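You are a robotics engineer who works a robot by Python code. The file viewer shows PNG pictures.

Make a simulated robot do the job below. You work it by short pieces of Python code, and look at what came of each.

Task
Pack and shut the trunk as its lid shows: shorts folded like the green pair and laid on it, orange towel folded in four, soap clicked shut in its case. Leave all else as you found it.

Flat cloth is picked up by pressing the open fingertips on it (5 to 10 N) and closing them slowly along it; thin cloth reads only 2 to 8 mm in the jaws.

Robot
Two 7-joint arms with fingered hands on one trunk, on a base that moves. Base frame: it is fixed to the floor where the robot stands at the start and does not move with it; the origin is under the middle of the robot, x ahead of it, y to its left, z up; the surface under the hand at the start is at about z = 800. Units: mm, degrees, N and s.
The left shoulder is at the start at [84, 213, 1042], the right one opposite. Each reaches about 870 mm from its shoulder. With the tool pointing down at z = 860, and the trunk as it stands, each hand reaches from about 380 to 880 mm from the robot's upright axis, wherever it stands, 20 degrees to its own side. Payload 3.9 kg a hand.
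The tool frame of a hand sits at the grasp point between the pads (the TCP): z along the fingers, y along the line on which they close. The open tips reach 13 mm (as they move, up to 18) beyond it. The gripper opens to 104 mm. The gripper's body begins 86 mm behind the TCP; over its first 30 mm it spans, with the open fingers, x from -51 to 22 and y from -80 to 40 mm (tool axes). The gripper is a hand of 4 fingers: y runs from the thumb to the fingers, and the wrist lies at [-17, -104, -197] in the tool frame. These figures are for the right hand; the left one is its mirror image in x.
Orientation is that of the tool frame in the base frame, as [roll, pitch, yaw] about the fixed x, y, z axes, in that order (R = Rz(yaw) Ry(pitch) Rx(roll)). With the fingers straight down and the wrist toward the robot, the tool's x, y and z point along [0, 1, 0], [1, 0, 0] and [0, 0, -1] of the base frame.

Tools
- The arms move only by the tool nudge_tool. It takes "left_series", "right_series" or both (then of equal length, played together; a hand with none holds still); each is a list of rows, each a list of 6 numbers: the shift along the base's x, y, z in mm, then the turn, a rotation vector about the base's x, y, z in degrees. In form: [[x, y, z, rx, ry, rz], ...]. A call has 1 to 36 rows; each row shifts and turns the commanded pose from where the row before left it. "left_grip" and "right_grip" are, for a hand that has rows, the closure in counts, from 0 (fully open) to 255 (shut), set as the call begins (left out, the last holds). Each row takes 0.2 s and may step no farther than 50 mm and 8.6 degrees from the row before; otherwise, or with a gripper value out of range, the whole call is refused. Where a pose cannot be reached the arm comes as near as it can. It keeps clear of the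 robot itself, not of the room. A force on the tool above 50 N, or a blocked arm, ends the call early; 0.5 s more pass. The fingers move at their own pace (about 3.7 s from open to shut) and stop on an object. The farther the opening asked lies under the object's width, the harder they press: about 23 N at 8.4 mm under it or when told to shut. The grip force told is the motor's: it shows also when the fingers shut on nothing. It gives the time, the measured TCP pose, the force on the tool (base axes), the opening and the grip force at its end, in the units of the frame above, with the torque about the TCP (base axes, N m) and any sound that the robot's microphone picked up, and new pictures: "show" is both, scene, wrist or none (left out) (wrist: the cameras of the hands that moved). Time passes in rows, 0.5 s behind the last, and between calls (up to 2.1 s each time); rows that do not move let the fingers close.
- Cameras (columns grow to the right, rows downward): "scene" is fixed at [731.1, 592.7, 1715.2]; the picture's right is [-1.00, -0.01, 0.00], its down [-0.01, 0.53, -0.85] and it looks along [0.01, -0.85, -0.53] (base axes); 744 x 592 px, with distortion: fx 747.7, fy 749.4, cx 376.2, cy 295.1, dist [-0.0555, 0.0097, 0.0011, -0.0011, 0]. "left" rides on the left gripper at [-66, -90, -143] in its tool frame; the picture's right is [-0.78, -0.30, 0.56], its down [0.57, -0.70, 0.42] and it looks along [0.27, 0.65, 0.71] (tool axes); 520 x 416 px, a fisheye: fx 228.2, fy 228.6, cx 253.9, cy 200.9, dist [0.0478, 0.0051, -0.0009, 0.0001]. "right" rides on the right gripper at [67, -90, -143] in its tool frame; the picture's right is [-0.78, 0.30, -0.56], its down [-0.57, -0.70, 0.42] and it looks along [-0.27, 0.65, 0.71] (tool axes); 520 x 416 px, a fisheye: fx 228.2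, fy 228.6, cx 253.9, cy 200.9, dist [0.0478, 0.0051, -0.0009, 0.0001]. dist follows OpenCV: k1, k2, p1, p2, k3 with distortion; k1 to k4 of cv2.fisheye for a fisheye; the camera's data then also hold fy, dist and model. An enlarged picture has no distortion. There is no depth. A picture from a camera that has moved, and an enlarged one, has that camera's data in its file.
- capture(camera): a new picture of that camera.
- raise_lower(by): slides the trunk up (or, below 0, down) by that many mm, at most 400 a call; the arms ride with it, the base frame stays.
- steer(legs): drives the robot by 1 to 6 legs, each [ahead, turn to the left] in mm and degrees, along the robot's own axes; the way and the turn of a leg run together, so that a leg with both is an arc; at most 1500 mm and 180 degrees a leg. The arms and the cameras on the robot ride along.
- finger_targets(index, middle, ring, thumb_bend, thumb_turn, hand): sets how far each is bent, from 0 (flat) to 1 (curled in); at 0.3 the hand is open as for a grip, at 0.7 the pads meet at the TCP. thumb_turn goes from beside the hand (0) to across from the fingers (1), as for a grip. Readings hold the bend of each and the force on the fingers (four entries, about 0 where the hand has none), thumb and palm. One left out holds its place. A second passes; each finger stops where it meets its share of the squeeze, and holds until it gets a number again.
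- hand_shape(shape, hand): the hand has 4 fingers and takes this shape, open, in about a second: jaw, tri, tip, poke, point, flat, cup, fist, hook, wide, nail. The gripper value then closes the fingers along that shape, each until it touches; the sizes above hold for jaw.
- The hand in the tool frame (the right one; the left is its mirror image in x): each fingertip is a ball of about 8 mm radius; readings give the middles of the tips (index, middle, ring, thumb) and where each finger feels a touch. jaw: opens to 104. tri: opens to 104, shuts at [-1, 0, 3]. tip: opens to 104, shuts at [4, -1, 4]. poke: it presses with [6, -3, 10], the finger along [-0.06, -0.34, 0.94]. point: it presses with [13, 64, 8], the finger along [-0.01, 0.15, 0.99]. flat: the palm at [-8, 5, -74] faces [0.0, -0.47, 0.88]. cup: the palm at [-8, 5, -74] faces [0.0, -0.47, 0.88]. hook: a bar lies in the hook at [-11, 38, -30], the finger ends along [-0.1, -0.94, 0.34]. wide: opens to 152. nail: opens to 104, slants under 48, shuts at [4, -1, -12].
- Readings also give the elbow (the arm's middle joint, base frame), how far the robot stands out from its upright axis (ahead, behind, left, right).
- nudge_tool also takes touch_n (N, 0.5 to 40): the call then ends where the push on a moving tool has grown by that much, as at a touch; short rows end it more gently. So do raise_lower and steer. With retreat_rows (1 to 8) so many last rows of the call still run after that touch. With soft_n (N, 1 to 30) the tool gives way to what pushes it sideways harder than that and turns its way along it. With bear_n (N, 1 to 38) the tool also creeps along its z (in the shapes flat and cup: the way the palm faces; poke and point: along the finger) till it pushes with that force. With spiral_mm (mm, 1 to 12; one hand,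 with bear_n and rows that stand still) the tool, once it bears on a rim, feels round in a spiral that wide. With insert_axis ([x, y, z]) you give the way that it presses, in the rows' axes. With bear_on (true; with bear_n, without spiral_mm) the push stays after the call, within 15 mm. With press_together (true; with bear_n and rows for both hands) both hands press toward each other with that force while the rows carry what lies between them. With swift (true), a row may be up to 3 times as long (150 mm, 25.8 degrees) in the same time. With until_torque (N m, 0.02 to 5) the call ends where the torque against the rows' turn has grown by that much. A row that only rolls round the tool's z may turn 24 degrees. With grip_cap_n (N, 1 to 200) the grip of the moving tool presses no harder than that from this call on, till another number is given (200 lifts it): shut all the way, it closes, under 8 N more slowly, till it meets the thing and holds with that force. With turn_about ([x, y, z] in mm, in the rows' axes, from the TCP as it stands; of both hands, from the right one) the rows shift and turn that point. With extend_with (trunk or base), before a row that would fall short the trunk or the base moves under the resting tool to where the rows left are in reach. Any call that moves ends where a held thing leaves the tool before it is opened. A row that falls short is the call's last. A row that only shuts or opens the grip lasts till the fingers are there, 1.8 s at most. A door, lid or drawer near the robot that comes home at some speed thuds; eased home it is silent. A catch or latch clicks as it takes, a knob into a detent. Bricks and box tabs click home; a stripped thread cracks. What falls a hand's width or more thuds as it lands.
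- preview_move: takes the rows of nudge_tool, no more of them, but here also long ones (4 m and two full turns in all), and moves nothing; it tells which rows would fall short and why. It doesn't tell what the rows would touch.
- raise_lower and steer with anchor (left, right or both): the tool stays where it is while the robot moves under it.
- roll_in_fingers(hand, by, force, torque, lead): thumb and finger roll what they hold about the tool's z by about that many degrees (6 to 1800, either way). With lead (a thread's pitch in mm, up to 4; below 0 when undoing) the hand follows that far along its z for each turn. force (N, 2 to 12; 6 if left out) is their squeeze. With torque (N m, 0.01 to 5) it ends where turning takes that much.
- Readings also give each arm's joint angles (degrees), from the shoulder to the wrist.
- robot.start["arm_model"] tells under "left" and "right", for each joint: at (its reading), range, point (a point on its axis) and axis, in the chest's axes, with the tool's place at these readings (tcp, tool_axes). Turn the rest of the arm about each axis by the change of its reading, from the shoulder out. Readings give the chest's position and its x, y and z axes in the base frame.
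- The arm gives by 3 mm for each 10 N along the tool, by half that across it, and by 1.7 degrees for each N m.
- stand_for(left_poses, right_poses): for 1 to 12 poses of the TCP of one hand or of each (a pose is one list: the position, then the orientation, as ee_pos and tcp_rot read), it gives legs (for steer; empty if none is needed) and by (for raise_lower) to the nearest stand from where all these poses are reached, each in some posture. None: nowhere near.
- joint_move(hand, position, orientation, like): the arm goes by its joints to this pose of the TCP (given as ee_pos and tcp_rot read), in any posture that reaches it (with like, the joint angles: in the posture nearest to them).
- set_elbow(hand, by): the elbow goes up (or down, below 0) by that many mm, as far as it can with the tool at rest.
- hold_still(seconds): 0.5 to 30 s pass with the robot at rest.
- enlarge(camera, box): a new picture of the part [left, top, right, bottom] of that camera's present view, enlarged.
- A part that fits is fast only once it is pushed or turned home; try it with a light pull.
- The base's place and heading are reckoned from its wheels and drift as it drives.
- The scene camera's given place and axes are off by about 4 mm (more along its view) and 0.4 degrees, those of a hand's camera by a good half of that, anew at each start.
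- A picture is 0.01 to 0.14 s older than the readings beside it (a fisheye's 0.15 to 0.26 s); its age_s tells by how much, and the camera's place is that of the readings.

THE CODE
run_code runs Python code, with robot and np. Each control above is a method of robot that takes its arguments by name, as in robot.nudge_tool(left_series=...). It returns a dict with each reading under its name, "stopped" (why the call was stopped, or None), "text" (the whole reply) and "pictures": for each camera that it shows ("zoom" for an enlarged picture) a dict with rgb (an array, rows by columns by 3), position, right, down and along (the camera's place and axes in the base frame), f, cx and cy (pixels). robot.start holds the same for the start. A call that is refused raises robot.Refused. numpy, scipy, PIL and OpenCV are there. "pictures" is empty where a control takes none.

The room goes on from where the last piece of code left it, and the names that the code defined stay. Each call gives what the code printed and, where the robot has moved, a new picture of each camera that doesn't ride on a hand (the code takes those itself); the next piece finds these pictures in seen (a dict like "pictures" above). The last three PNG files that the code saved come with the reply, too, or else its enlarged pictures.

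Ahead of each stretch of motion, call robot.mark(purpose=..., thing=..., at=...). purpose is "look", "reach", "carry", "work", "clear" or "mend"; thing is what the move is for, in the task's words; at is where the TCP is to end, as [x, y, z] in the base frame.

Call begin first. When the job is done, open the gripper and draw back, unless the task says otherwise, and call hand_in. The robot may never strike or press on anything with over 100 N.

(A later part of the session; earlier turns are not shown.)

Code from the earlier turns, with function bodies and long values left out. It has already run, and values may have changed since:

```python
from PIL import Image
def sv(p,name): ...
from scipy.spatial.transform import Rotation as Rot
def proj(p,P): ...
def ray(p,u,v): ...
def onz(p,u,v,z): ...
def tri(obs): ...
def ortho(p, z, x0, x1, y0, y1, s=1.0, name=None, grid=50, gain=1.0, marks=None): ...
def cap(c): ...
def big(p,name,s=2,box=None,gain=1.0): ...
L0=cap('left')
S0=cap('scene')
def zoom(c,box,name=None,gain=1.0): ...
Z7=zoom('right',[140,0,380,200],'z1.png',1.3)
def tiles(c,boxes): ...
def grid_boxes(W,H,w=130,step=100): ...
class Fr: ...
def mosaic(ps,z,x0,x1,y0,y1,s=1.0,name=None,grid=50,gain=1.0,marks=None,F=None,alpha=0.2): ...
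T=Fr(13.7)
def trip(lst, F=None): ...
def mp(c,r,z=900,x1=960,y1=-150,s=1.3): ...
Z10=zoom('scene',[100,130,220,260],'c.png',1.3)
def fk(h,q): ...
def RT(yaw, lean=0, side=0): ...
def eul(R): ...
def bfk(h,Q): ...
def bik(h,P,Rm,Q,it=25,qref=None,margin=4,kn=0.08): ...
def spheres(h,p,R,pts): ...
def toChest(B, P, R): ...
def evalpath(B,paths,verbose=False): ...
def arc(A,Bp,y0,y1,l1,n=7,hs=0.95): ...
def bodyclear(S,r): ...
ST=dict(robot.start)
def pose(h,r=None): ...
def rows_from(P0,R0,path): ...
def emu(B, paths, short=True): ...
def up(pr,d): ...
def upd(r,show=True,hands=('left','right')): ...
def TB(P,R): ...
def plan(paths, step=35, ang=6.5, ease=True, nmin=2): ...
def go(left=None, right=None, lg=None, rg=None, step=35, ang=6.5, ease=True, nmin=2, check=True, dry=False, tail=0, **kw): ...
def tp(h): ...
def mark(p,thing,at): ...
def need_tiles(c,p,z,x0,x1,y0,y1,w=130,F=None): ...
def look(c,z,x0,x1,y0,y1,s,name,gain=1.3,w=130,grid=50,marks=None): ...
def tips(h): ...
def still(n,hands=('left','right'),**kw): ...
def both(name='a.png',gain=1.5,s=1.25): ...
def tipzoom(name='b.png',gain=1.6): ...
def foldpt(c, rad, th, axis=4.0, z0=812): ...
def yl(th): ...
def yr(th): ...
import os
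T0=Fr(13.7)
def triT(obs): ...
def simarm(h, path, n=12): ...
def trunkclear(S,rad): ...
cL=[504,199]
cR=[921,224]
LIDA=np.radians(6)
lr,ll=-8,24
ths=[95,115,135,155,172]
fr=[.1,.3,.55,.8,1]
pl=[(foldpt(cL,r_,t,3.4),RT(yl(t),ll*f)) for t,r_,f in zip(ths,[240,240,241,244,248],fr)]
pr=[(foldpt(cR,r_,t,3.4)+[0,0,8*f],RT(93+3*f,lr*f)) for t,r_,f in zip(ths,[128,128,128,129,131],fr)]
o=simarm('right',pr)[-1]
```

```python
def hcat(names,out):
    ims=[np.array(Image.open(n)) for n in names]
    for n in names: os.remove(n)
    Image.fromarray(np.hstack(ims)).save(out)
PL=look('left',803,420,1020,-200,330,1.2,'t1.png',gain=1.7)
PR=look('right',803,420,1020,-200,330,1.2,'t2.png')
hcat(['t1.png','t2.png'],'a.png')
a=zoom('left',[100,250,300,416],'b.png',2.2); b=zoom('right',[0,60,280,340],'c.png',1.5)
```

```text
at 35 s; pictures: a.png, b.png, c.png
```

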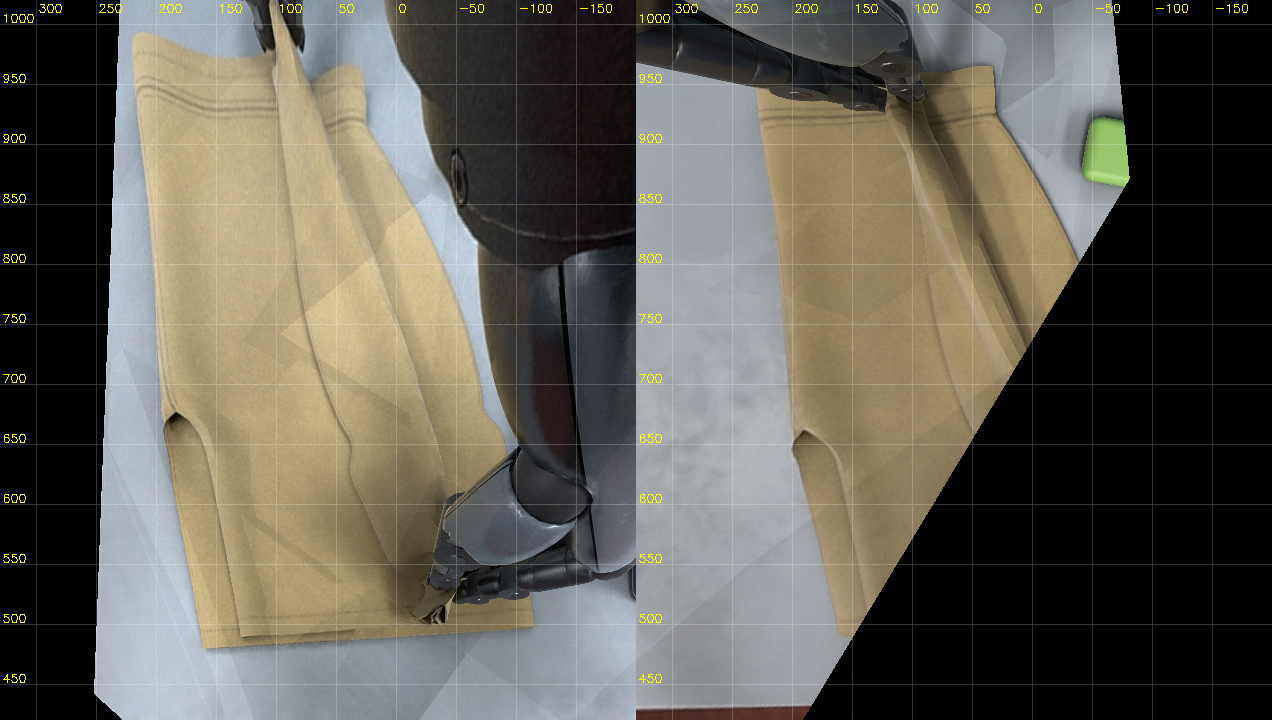

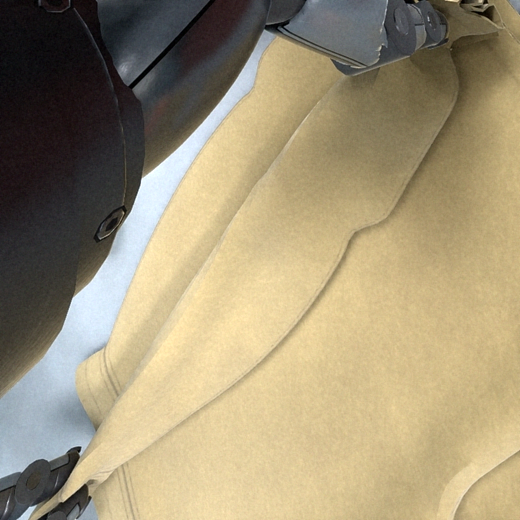

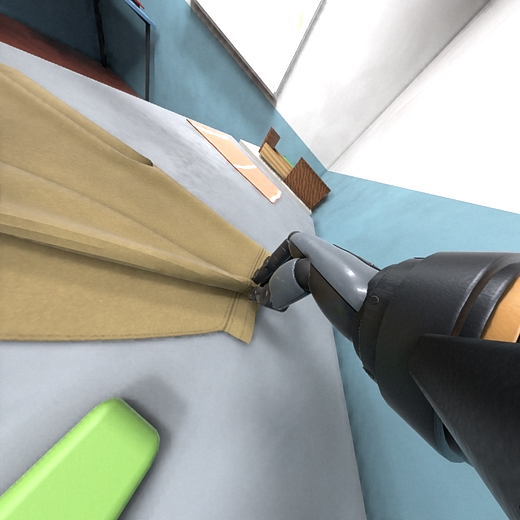

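```python
pl=[([512,20,935],RT(-90,18)),([503,120,1005],RT(-88,10)),([498,195,1015],RT(-86,5)),([500,130,985],RT(-88,10)),([506,45,915],RT(-90,16)),([511,-14,836],RT(-91,20))]
pr=[([926,120,880],RT(95,-6)),([922,170,915],RT(94,-3)),([920,210,922],RT(93,-2)),([922,175,905],RT(94,-3)),([925,132,870],RT(95,-6)),([927,102,828],RT(96,-8))]
mark('mend','shorts',pl[-1][0])
go(left=pl[:3],right=pr[:3],step=28)
go(left=pl[3:],right=pr[3:],step=22,tail=2)
PL=look('left',803,420,1020,-200,330,1.2,'t1.png',gain=1.7)
PR=look('right',803,420,1020,-200,330,1.2,'t2.png')
hcat(['t1.png','t2.png'],'a.png'); both('b.png');
```

```text
t 38.0 stopped: None | base [261.5, -1.7, 61.5] chest z 1097.4
  left T [ 498.4  194.7 1014. ] yaw -86.3 z [-0.    0.09 -1.  ] F [1.1, -0.1, -0.4] open 0.0 grip 23.0 q [ 88.  58. -56. 124. 132. -78. -47.] elb [ 194.  432. 1175.]
  right T [920.5 210.7 921.6] yaw 93.2 z [-0.01  0.04 -1.  ] F [-0.4, -0.3, -0.4] open 0.0 grip 22.8 q [ 91.  82. -94.  90. 126. -44. -32.] elb [ 756. -187. 1191.]
  + left joints allow a turn about the tool's z of : [150.0, -40.0]
  + right joints allow a turn about the tool's z of : [200.0, -70.0]
t 41.5 stopped: None | base [261.5, -1.7, 61.5] chest z 1097.1
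  left T [510.1 -14.5 836.2] yaw -90.6 z [ 0.    0.34 -0.94] F [-0.2, 0.2, 0.0] open 0.0 grip 23.1 q [100.  15. -86. 125.  93. -56. -11.] elb [ 386.  324. 1160.]
  right T [926.3 101.4 828.5] yaw 95.8 z [-0.01  0.14 -0.99] F [0.0, -0.4, 0.5] open 0.0 grip 22.9 q [ 72.  94. -90.  94. 145. -37. -63.] elb [ 741. -257. 1165.]
  + left_mean force : [-0.04, 0.08, -0.07]
  + right_mean force : [0.02, -0.23, 0.49]
  + left joints allow a turn about the tool's z of : [70.0, -20.0]
  + right joints allow a turn about the tool's z of : [20.0, -140.0]
at 42 s; pictures: scene, a.png, b.png
```

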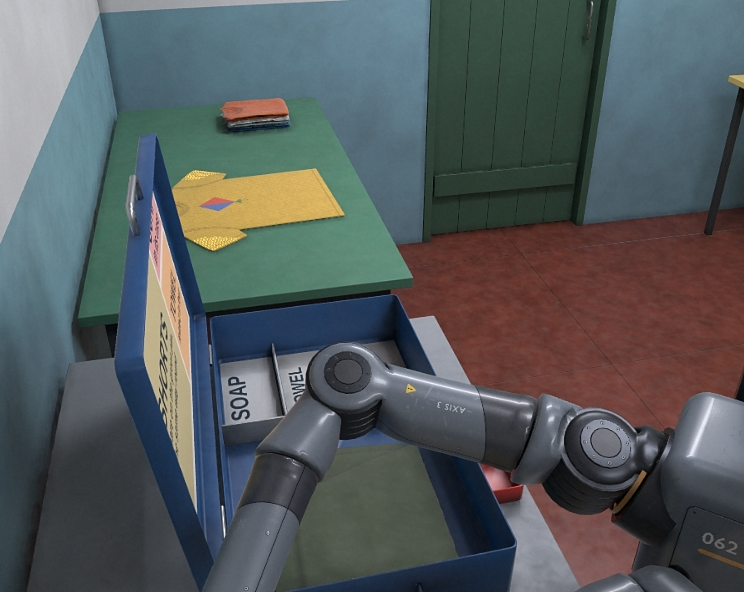

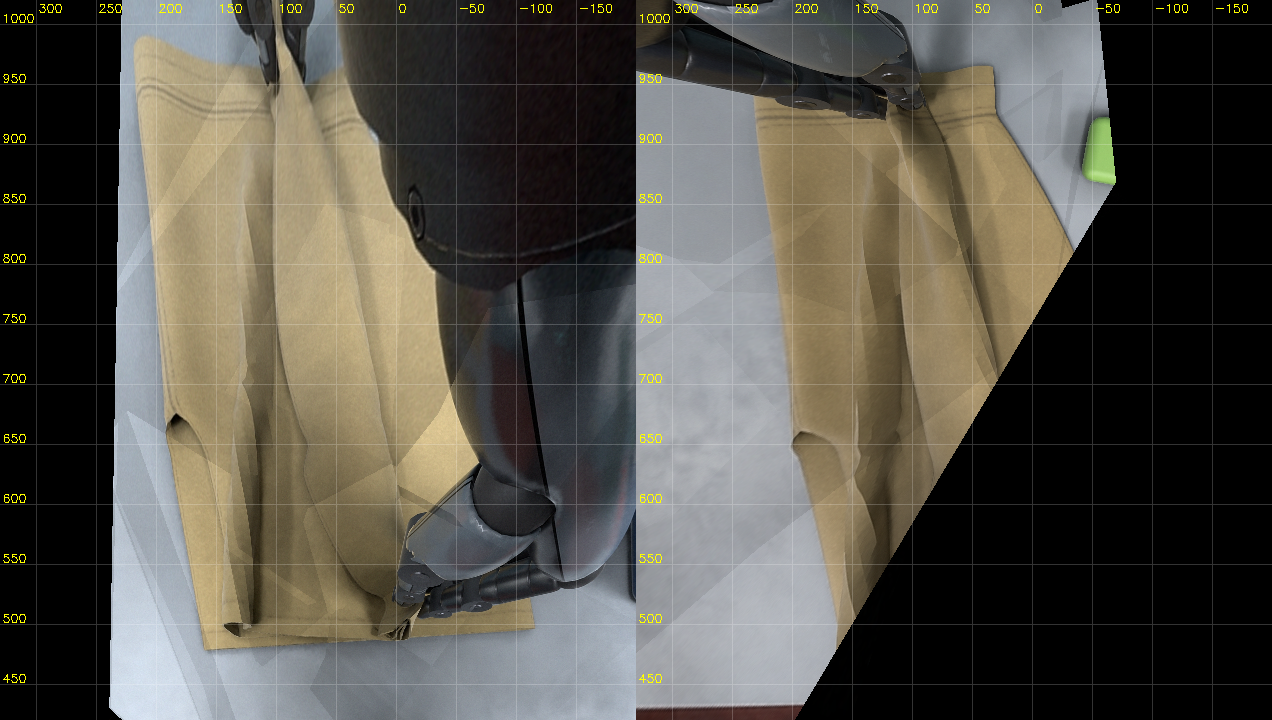

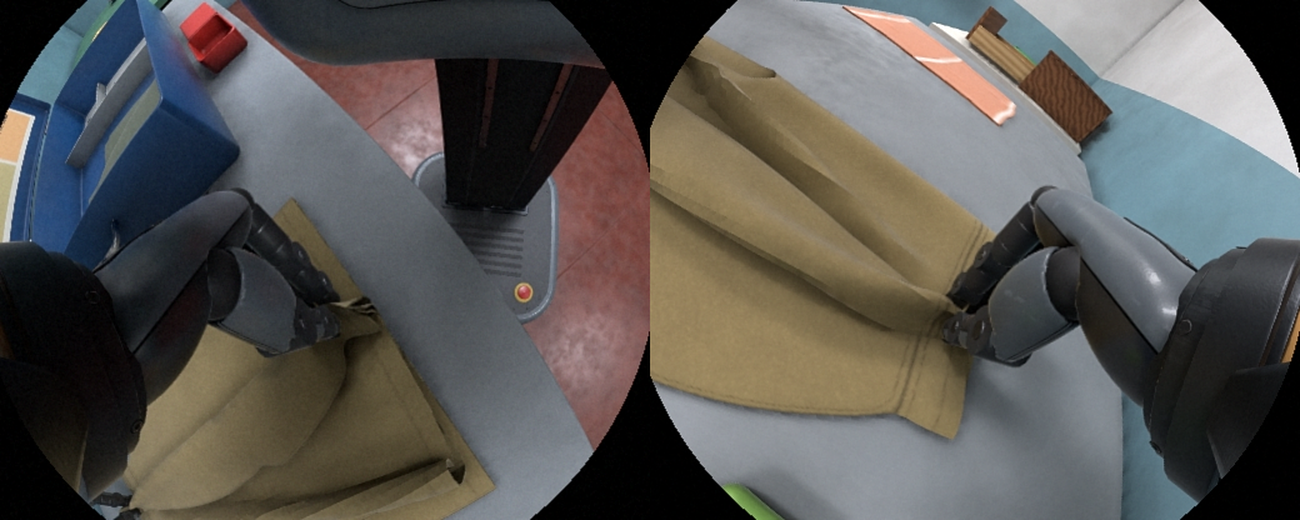

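```python
a=zoom('left',[320,330,420,416],'a.png',2.2); b=zoom('right',[0,20,140,160],'b.png',1.6); c=zoom('left',[170,300,330,416],'c.png',2.2)
```

```text
at 42 s; pictures: a.png, b.png, c.png
```

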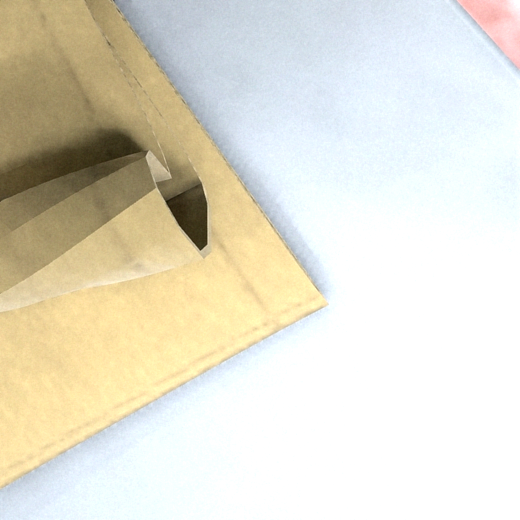

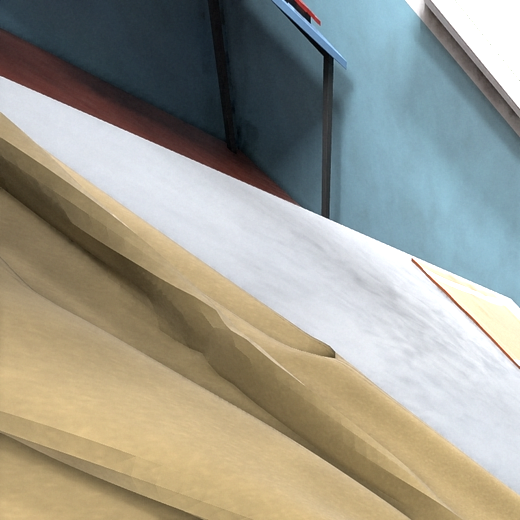

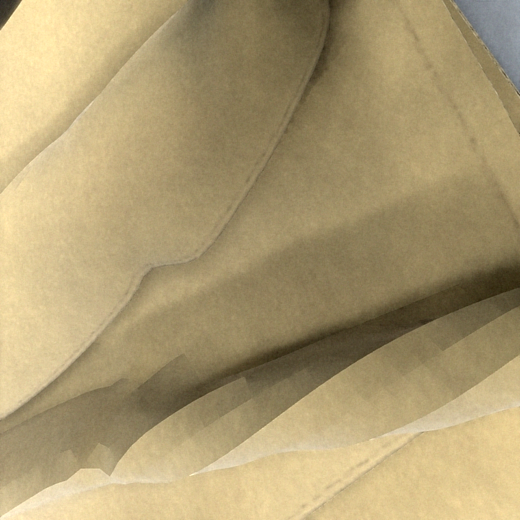

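```python
mark('work','shorts',[514,-45,828])
go(left=([514,-45,828],RT(-91,14)),right=([928,92,824],RT(96,-8)),step=10)
mark('clear','shorts',[514,-45,828])
r=still(9,left_grip=130,right_grip=130)
PL=look('left',803,420,1020,-200,330,1.2,'t1.png',gain=1.7,marks=tips('left'))
PR=look('right',803,420,1020,-200,330,1.2,'t2.png',marks=tips('right'))
hcat(['t1.png','t2.png'],'a.png'); both('b.png'); tipzoom('c.png',2.0);
```

```text
t 43.6 stopped: None | base [261.5, -1.7, 61.5] chest z 1097.5
  left T [514.9 -44.3 828.2] yaw -90.9 z [ 0.    0.24 -0.97] F [0.0, 0.4, 0.2] open 0.0 grip 23.3 q [ 97.  12. -87. 123.  92. -52. -12.] elb [ 392.  318. 1141.]
  right T [928.4  91.6 823.4] yaw 96.4 z [-0.02  0.13 -0.99] F [-0.2, -0.3, 0.8] open 0.0 grip 22.8 q [ 74.  94. -93.  93. 147. -38. -66.] elb [ 741. -256. 1167.]
  + left joints allow a turn about the tool's z of : [60.0, -20.0]
  + right joints allow a turn about the tool's z of : [20.0, -140.0]
t 46.4 stopped: None | base [261.5, -1.7, 61.5] chest z 1097.5
  left T [514.9 -44.4 828.1] yaw -91.0 z [ 0.    0.24 -0.97] F [-0.1, 0.3, 0.0] open 50.9 grip 0.1 q [ 97.  12. -87. 123.  92. -52. -12.] elb [ 392.  318. 1141.]
  right T [928.6  91.6 823.2] yaw 96.4 z [-0.02  0.13 -0.99] F [0.0, -0.2, 0.3] open 51.5 grip 0.0 q [ 74.  94. -93.  93. 147. -38. -66.] elb [ 741. -256. 1167.]
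  + left_mean force : [-0.1, 0.22, 0.12]
  + right_mean force : [-0.03, -0.2, 0.34]
  + left joints allow a turn about the tool's z of : [60.0, -20.0]
  + right joints allow a turn about the tool's z of : [20.0, -140.0]
at 46 s; pictures: scene, a.png, b.png, c.png
```

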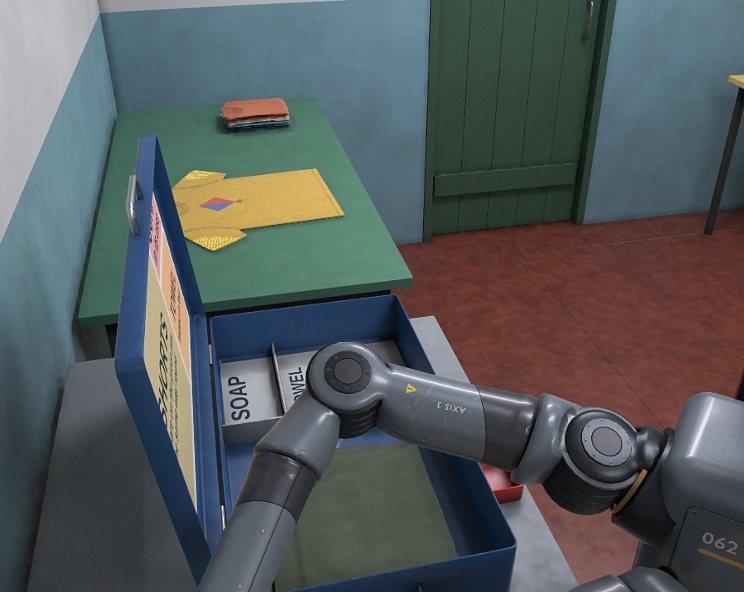

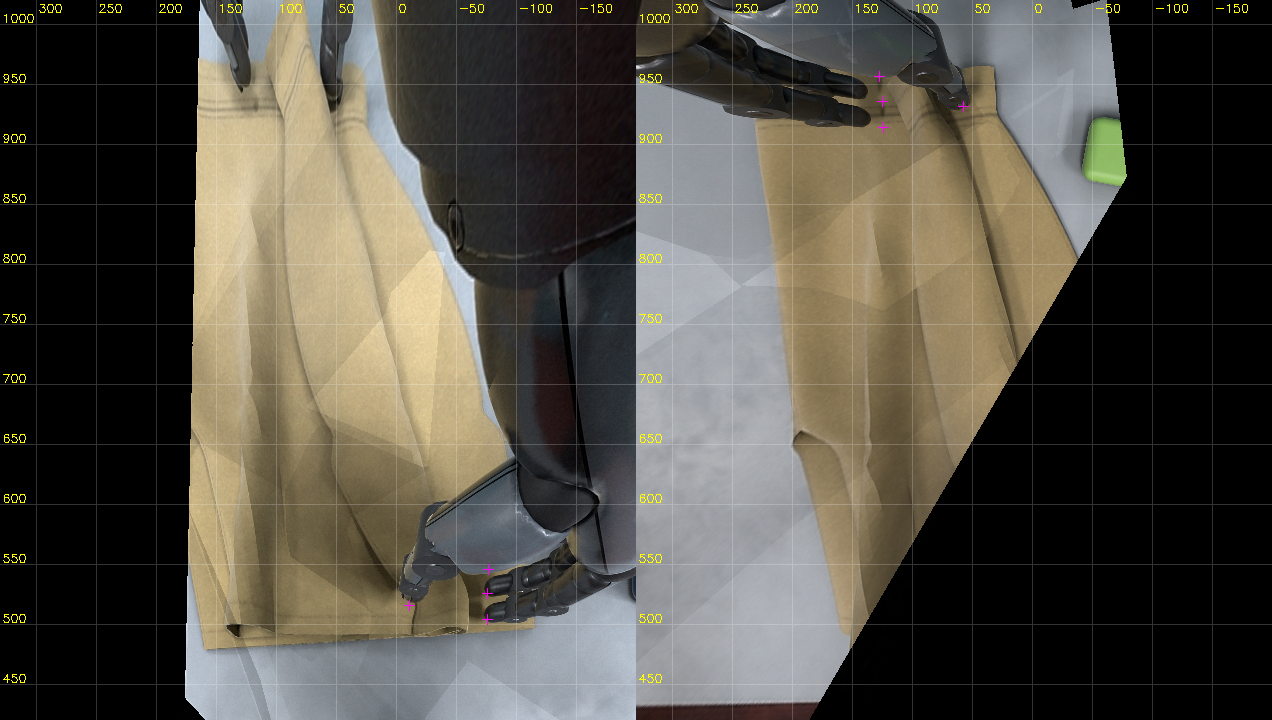

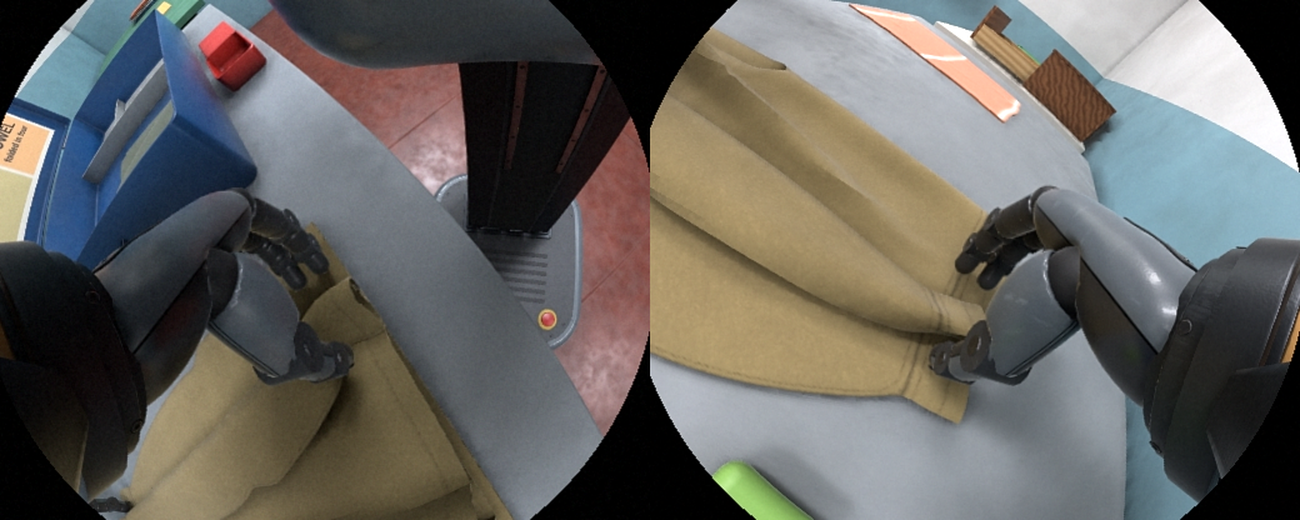

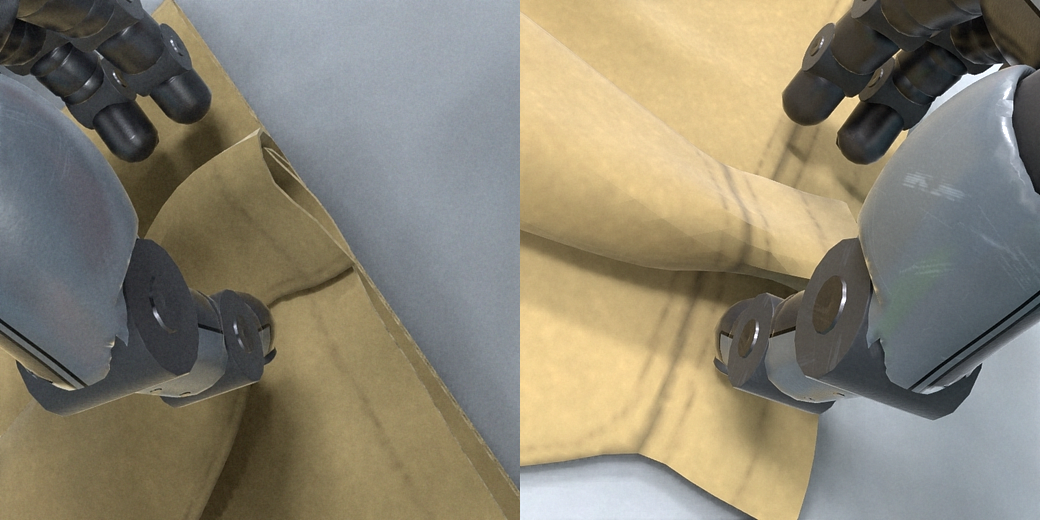

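```python
pl=[([512,-28,828],RT(-91,2)),([512,-30,820],RT(-91,-8))]
pr=[([926,93,823],RT(96,2)),([924,92,822],RT(96,10))]
pl2=[([516,-118,821],RT(-91,-8))]; pr2=[([926,14,825],RT(96,16))]
o=simarm('right',pr+pr2)[-1]; print(trunkclear(o[2],o[3]))
o=simarm('left',pl+pl2)[-1]; print(trunkclear(o[2],o[3]))
go(left=pl+pl2,right=pr+pr2,dry=True)
mark('work','shorts',pl2[-1][0])
go(left=pl,right=pr,step=10,ang=5)
print(tips('left').round(),tips('right').round())
go(left=pl2,right=pr2,step=9,tail=2)
both('b.png',1.8); tipzoom('c.png',2.0);
```

```text
(np.float64(159.0), np.float64(54.0))
(np.float64(48.0), np.float64(342.0))
PREVIEW 8 rows: every row is in reach
t 48.3 stopped: None | base [261.5, -1.7, 61.5] chest z 1097.2
  left T [511.9 -29.5 820.6] yaw -90.9 z [-0.   -0.13 -0.99] F [-0.1, 0.3, 1.0] open 50.9 grip 0.1 q [ 81.  26. -86. 126. 101. -42. -34.] elb [ 330.  379. 1078.]
  right T [923.7  92.6 822. ] yaw 95.9 z [ 0.02 -0.17 -0.98] F [0.3, 0.4, 0.5] open 51.5 grip 0.1 q [  84.   89. -101.   97.  120.  -44.  -38.] elb [ 749. -229. 1177.]
  + left joints allow a turn about the tool's z of : [130.0, -40.0]
  + right joints allow a turn about the tool's z of : [190.0, -140.0]
[[501. -63. 821.]
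 [523. -64. 821.]
 [543. -62. 825.]
 [513.   4. 814.]] [[909. 123. 812.]
 [931. 126. 812.]
 [952. 128. 817.]
 [927.  58. 825.]]
t 51.6 stopped: None | base [261.5, -1.7, 61.5] chest z 1097.2
  left T [ 515.3 -117.9  820.2] yaw -91.1 z [ 0.   -0.14 -0.99] F [-0.1, 0.7, 1.1] open 50.9 grip 0.1 q [ 85.  10. -88. 120.  90. -38. -19.] elb [ 385.  324. 1072.]
  right T [925.3  14.1 825.1] yaw 95.8 z [ 0.03 -0.27 -0.96] F [-0.2, 0.9, 0.4] open 51.5 grip 0.1 q [  83.   98. -101.  102.  117.  -50.  -40.] elb [ 730. -270. 1184.]
  + left_mean force : [-0.19, 0.99, 1.07]
  + right_mean force : [-0.22, 0.73, 0.37]
  + left joints allow a turn about the tool's z of : [70.0, -10.0]
  + right joints allow a turn about the tool's z of : [180.0, -150.0]
at 52 s; pictures: scene, b.png, c.png
```

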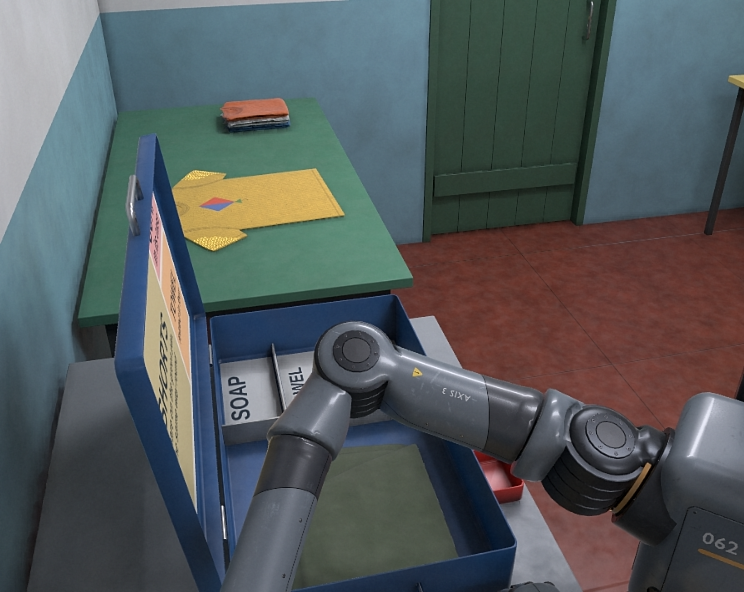

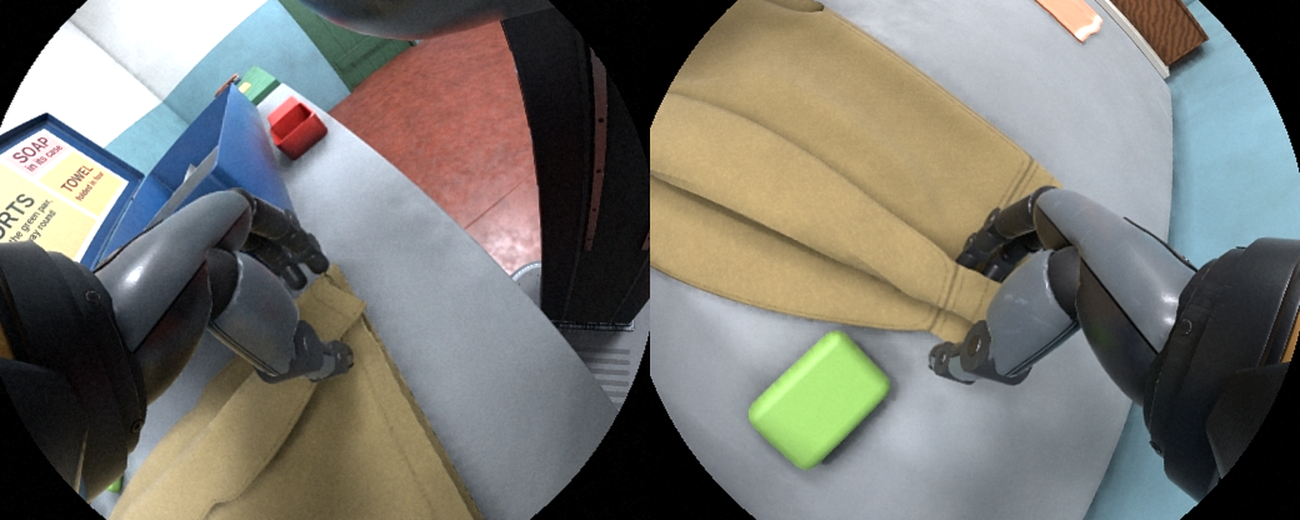

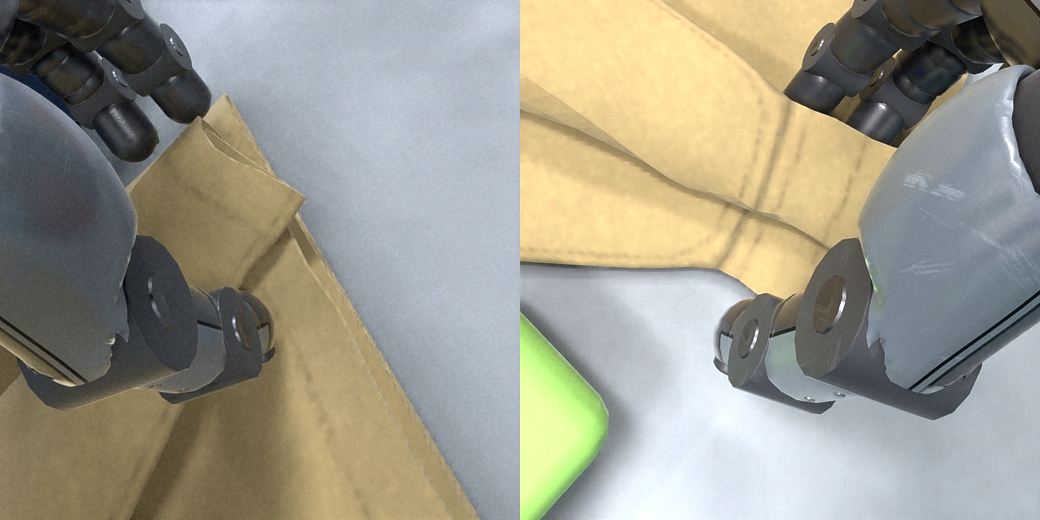

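```python
PL=look('left',803,420,1020,-220,250,1.3,'t1.png',gain=1.9,marks=tips('left'))
PR=look('right',803,420,1020,-220,250,1.3,'t2.png',marks=tips('right'))
hcat(['t1.png','t2.png'],'a.png')
a=zoom('left',[80,250,300,416],'b.png',2.2); b=zoom('right',[0,0,300,300],'c.png',1.6)
```

```text
at 52 s; pictures: a.png, b.png, c.png
```

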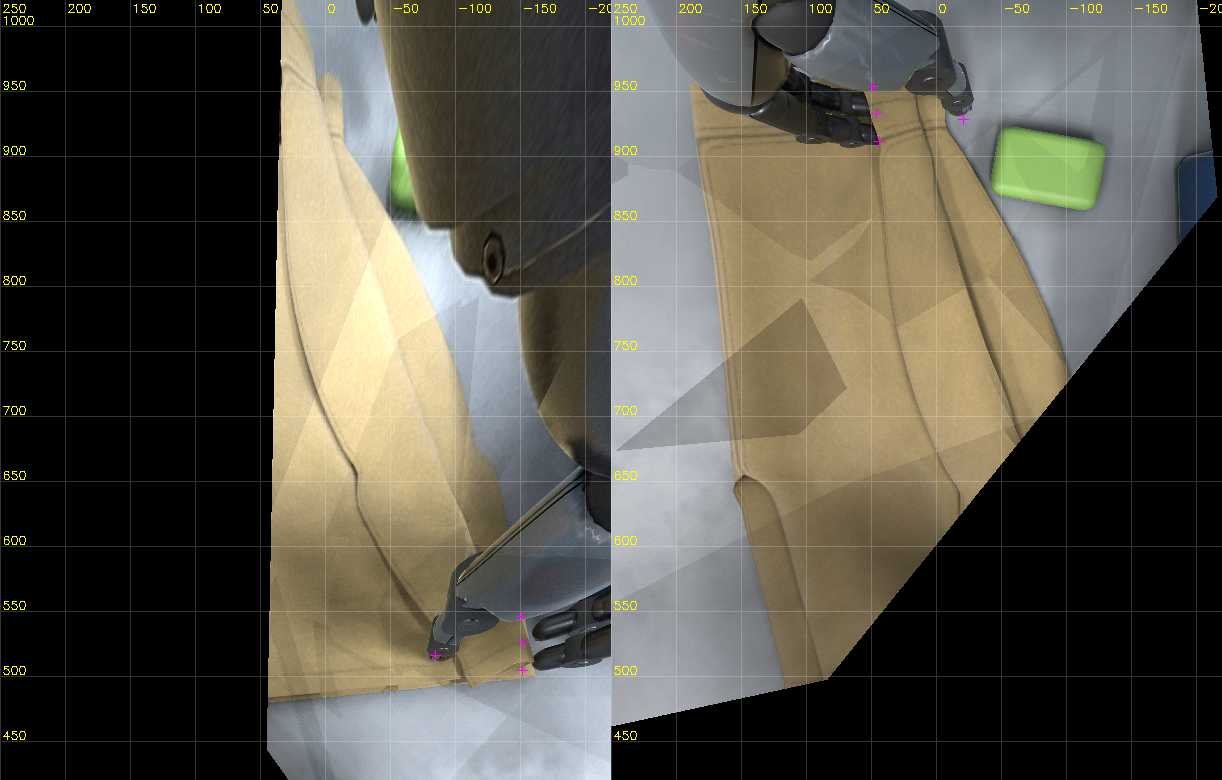

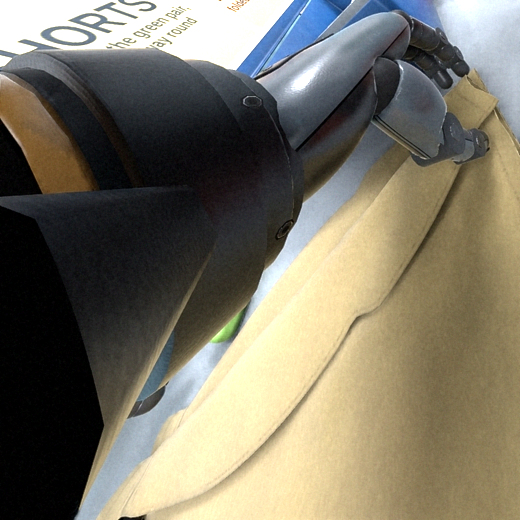

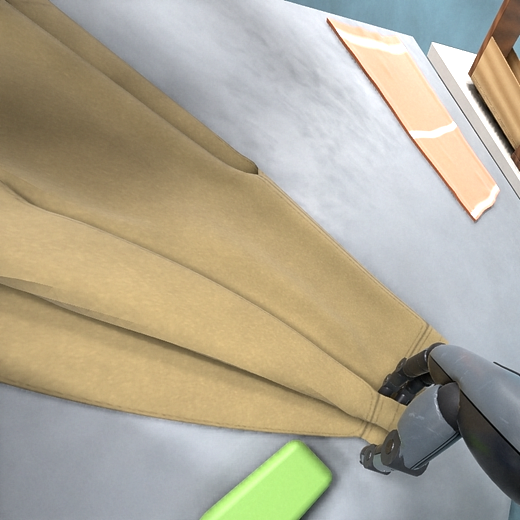

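```python
def by_tip(h,i,P,R):
    return (np.asarray(P,float)-R@np.array(ST[h+'_fingertips'][i]),R)
pl=[([514,-112,870],RT(-88,0)),([540,20,930],RT(-55,0)),([580,170,950],RT(-10,0))]
pr=[by_tip('right',0,[910,42,814],RT(96,20)),by_tip('right',0,[906,33,816],RT(96,27)),by_tip('right',0,[880,26,816],RT(96,28))]
o=simarm('right',pr)[-1]; print(trunkclear(o[2],o[3]))
mark('mend','shorts',pr[-1][0])
go(left=pl,right=pr,step=30,tail=2)
print(tips('right').round())
l,r=both('b.png',1.6)
def zoomat(c,P,w,name,gain=1.6):
    p=cap(c); u,v=proj(p,T.b(P)); H,W=p['rgb'].shape[:2]; u=np.clip(u,w/2,W-w/2); v=np.clip(v,w/2,H-w/2)
    return zoom(c,[int(u-w/2),int(v-w/2),int(u+w/2),int(v+w/2)],name,gain)
zoomat('left',[860,25,815],90,'t1.png'); zoomat('right',[860,25,815],200,'t2.png'); hcat(['t1.png','t2.png'],'c.png')
```

```text
(np.float64(182.0), np.float64(83.0))
t 55.3 stopped: None | base [261.5, -1.7, 61.5] chest z 1097.9
  left T [580.5 169.7 950. ] yaw -10.1 z [ 0.   -0.01 -1.  ] F [0.0, -0.1, -0.1] open 51.5 grip 0.1 q [ 89.  56. -78. 139.  65. -56.  55.] elb [ 210.  432. 1167.]
  right T [ 8.938e+02 -6.000e-01  8.345e+02] yaw 96.0 z [ 0.04 -0.47 -0.88] F [0.3, 0.4, -0.4] open 51.3 grip 0.0 q [  86.   99. -102.  110.  104.  -59.  -26.] elb [ 729. -270. 1188.]
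  + left_mean force : [-0.02, 0.16, -0.16]
  + right_mean force : [0.21, 0.33, -0.46]
  + left joints allow a turn about the tool's z of : [220.0, -120.0]
  + right joints allow a turn about the tool's z of : [180.0, -160.0]
[[880.  26. 815.]
 [901.  28. 815.]
 [923.  32. 819.]
 [897. -33. 849.]]
at 55 s; pictures: scene, b.png, c.png
```

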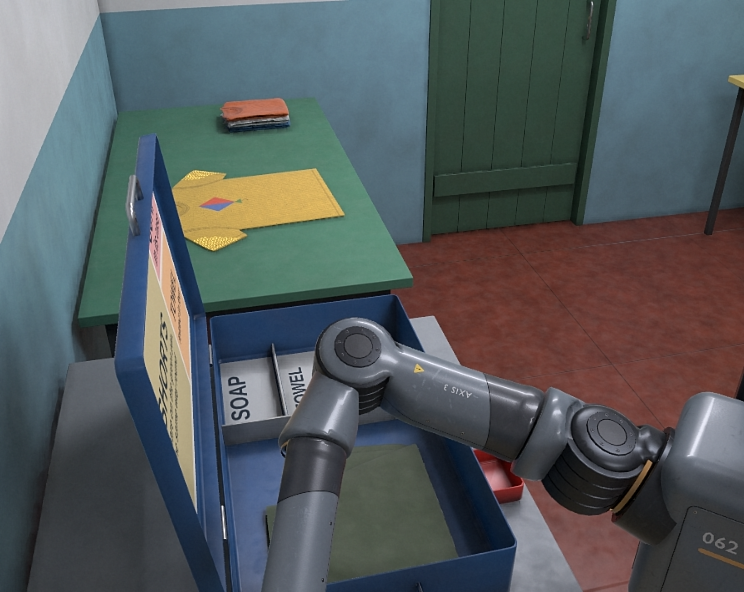

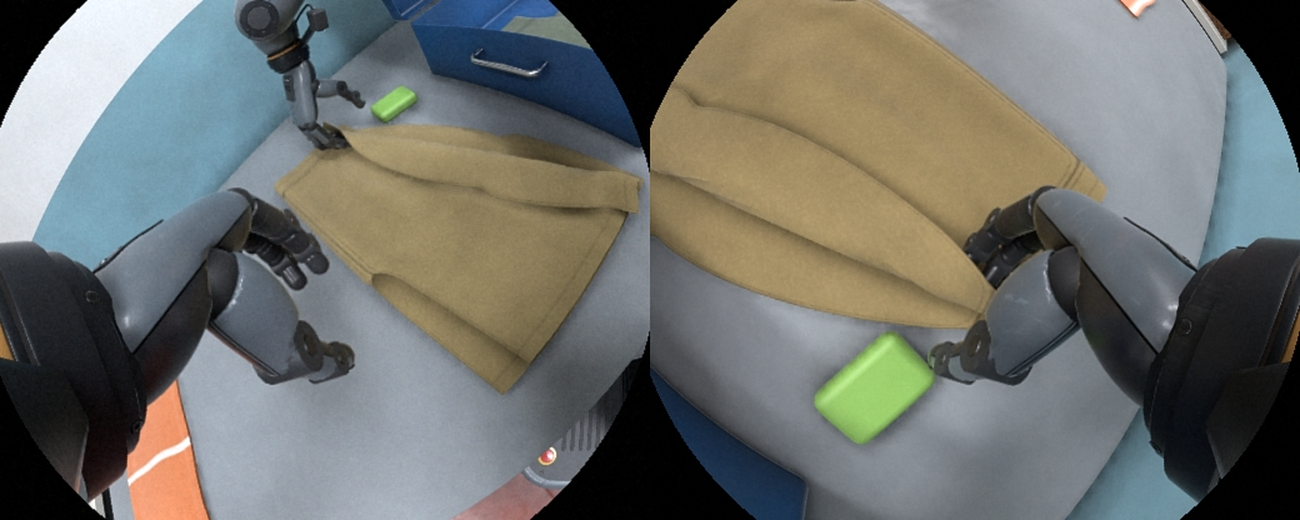

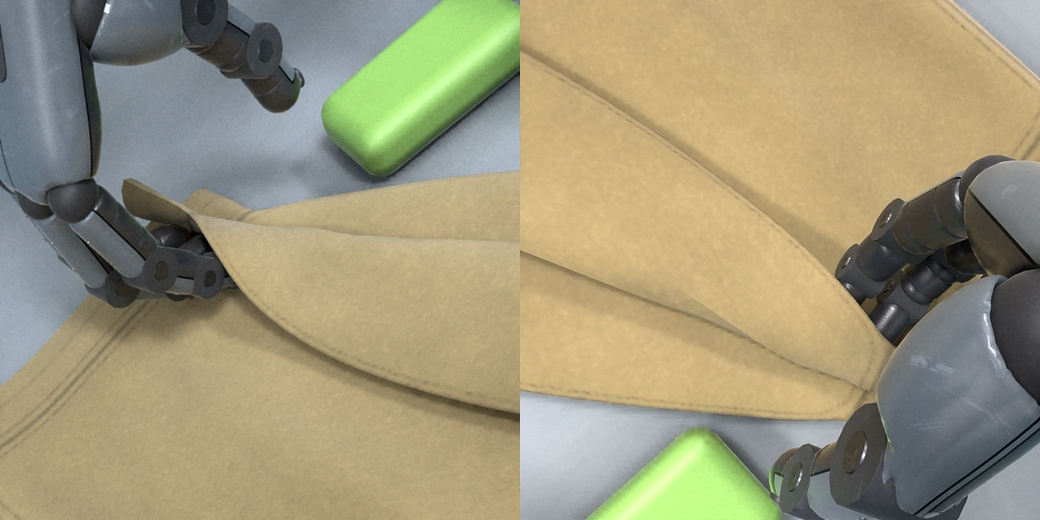

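```python
pr=[by_tip('right',0,[830,15,817],RT(98,28)),by_tip('right',0,[770,0,818],RT(102,28))]
o=simarm('right',pr)[-1]; print(trunkclear(o[2],o[3]))
mark('mend','shorts',pr[-1][0])
go(right=pr,step=10,tail=2)
print(tips('right').round())
l,r=both('b.png',1.6)
zoomat('left',[780,5,815],130,'t1.png'); zoomat('right',[760,5,815],230,'t2.png'); hcat(['t1.png','t2.png'],'c.png')
```

```text
(np.float64(159.0), np.float64(131.0))
t 58.6 stopped: None | base [261.5, -1.7, 61.5] chest z 1097.9
  right T [786.6 -24.7 837.2] yaw 102.0 z [ 0.1  -0.45 -0.89] F [0.4, 0.3, -0.5] open 51.3 grip 0.1 q [  84.  113. -101.  136.   95.  -58.  -18.] elb [ 687. -327. 1196.]
  + left_mean force : [-0.19, 0.01, -0.11]
  + right_mean force : [0.31, 0.31, -0.42]
  + right joints allow a turn about the tool's z of : [20.0, -180.0]
[[770.   0. 818.]
 [791.   5. 818.]
 [812.  11. 823.]
 [793. -57. 851.]]
at 59 s; pictures: scene, b.png, c.png
```

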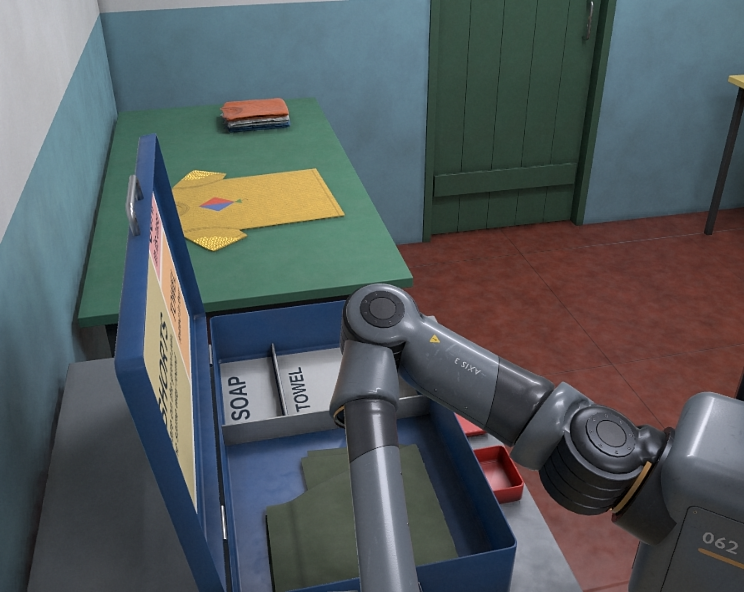

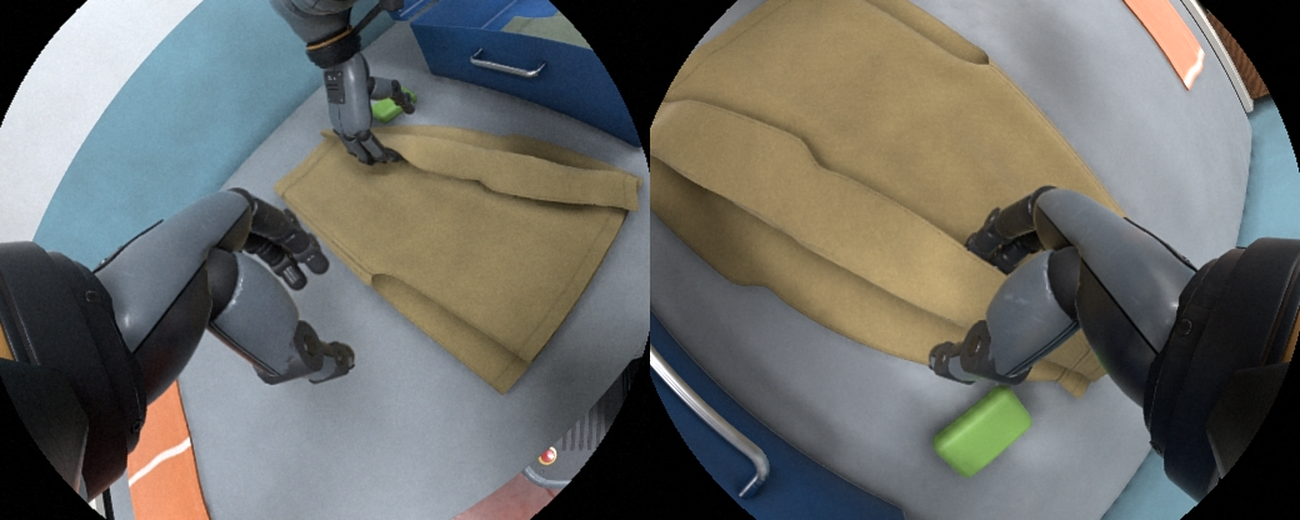

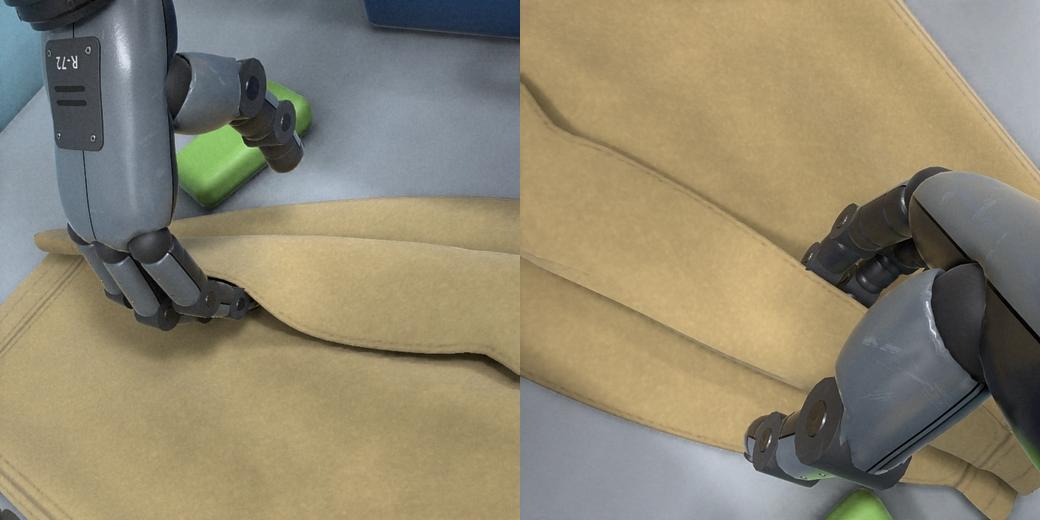

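```python
def baseT():
    x,y,hd=ST['robot x, y, heading']; b=T.t([x,y,0]); return np.array([b[0],b[1],hd-T.a,ST['chest position'][2]])
print(baseT())
p1=[tp('right'),by_tip('right',0,[720,-18,818],RT(107,28)),by_tip('right',0,[670,-40,818],RT(110,28)),([695,-70,860],RT(108,22)),([705,-115,850],RT(108,15))]
for hd in (47.8,30,20,10,0):
    Bq=baseT(); Bq[2]=hd
    print(hd,emu(Bq,{'right':p1,'left':[tp('left')]*len(p1)}))
    print('  next',emu(Bq,{'right':[([700,-90,950],RT(50)),([700,-90,812],RT(15)),([700,-90,1200],RT(15))],'left':[tp('left'),([680,125,812],RT(0)),([680,125,1200],RT(0))]}))
```

```text
[ 253.65747003  -63.5848087    47.8        1097.9       ]
47.8 right hand would fall short: row 3, 4, 5 (row 3: joint 2, 4 at its end (1 is at the shoulder); short by 38.0 mm and 3.0 degrees; another posture of the arm reaches the last pose; with extend_with the robot looks for a place from which the rows are in reach)
  next right hand would fall short: row 1, 2, 3 (row 1: joint 2, 4 at its end (1 is at the shoulder); short by 106.0 mm and 39.0 degrees; another posture of the arm reaches the last pose; with extend_with the robot looks for a place from which the rows are in reach)
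30 left hand would fall short: row 1, 2, 3, 4, 5 (row 1: joint 4, 6 at its end (1 is at the shoulder); short by 30.0 mm and 4.0 degrees; another posture of the arm reaches the last pose; with extend_with the robot looks for a place from which the rows are in reac
  next left hand would fall short: row 1 (row 1: joint 4, 6 at its end (1 is at the shoulder); short by 30.0 mm and 4.0 degrees; another posture of the arm reaches the last pose; with extend_with the robot looks for a place from which the rows are in reach)
right hand would fall short: row 1, 2, 3 (row 1: joint 2, 4 at its end (1 is at the shoulder); short by 89.0 mm and 23.0 degrees; another posture of the arm reaches the last pose; with extend_with the robot looks for a place from which the rows are in reach)
20 left hand would fall short: row 1, 2, 3, 4, 5 (row 1: joint 4, 6 at its end (1 is at the shoulder); short by 111.0 mm and 16.0 degrees; another posture of the arm reaches the last pose; with extend_with the robot looks for a place from which the rows are in re
  next left hand would fall short: row 1, 2 (row 1: joint 4, 6 at its end (1 is at the shoulder); short by 110.0 mm and 16.0 degrees; another posture of the arm reaches the last pose; with extend_with the robot looks for a place from which the rows are in reach)
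right hand would fall short: row 1, 2, 3 (row 1: joint 2, 4 at its end (1 is at the shoulder); short by 90.0 mm and 15.0 degrees; another posture of the arm reaches the last pose; with extend_with the robot looks for a place from which the rows are in reach)
10 left hand would fall short: row 1, 2, 3, 4, 5 (row 1: joint 4, 6 at its end (1 is at the shoulder); short by 186.0 mm and 27.0 degrees; another posture of the arm reaches the last pose; with extend_with the robot looks for a place from which the rows are in re
right hand would fall short: row 3 (row 3: the arm would meet the other arm; short by 21.0 mm and 1.0 degrees; another posture of the arm reaches the last pose; with extend_with the robot looks for a place from which the rows are in reach)
  next left hand would fall short: row 1, 2, 3 (row 1: joint 4, 6 at its end (1 is at the shoulder); short by 186.0 mm and 27.0 degrees; another posture of the arm reaches the last pose; with extend_with the robot looks for a place from which the rows are in reach)
right hand would fall short: row 2, 3 (row 2: joint 1, 2 at its end (1 is at the shoulder); short by 12.0 mm and 3.0 degrees; another posture of the arm reaches the last pose; with extend_with the robot looks for a place from which the rows are in reach)
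0 left hand would fall short: row 1, 2, 3, 4, 5 (row 1: joint 4, 6 at its end (1 is at the shoulder); short by 258.0 mm and 38.0 degrees; the last pose is in reach with the trunk moved by -100.0 mm; with extend_with the robot looks for a place from which the row
right hand would fall short: row 2, 3, 4 (row 2: the arm would meet the other arm; short by 12.0 mm and 1.0 degrees; the last pose is in reach with the trunk moved by -50.0 mm; with extend_with the robot looks for a place from which the rows are in reach)
  next left hand would fall short: row 1, 2, 3 (row 1: joint 4, 6 at its end (1 is at the shoulder); short by 258.0 mm and 38.0 degrees; another posture of the arm reaches the last pose; with extend_with the robot looks for a place from which the rows are in reach)
right hand would fall short: row 2 (row 2: the arm would meet the other arm; short by 36.0 mm and 9.0 degrees; another posture of the arm reaches the last pose; with extend_with the robot looks for a place from which the rows are in reach)
at 59 s; pictures: scene
```

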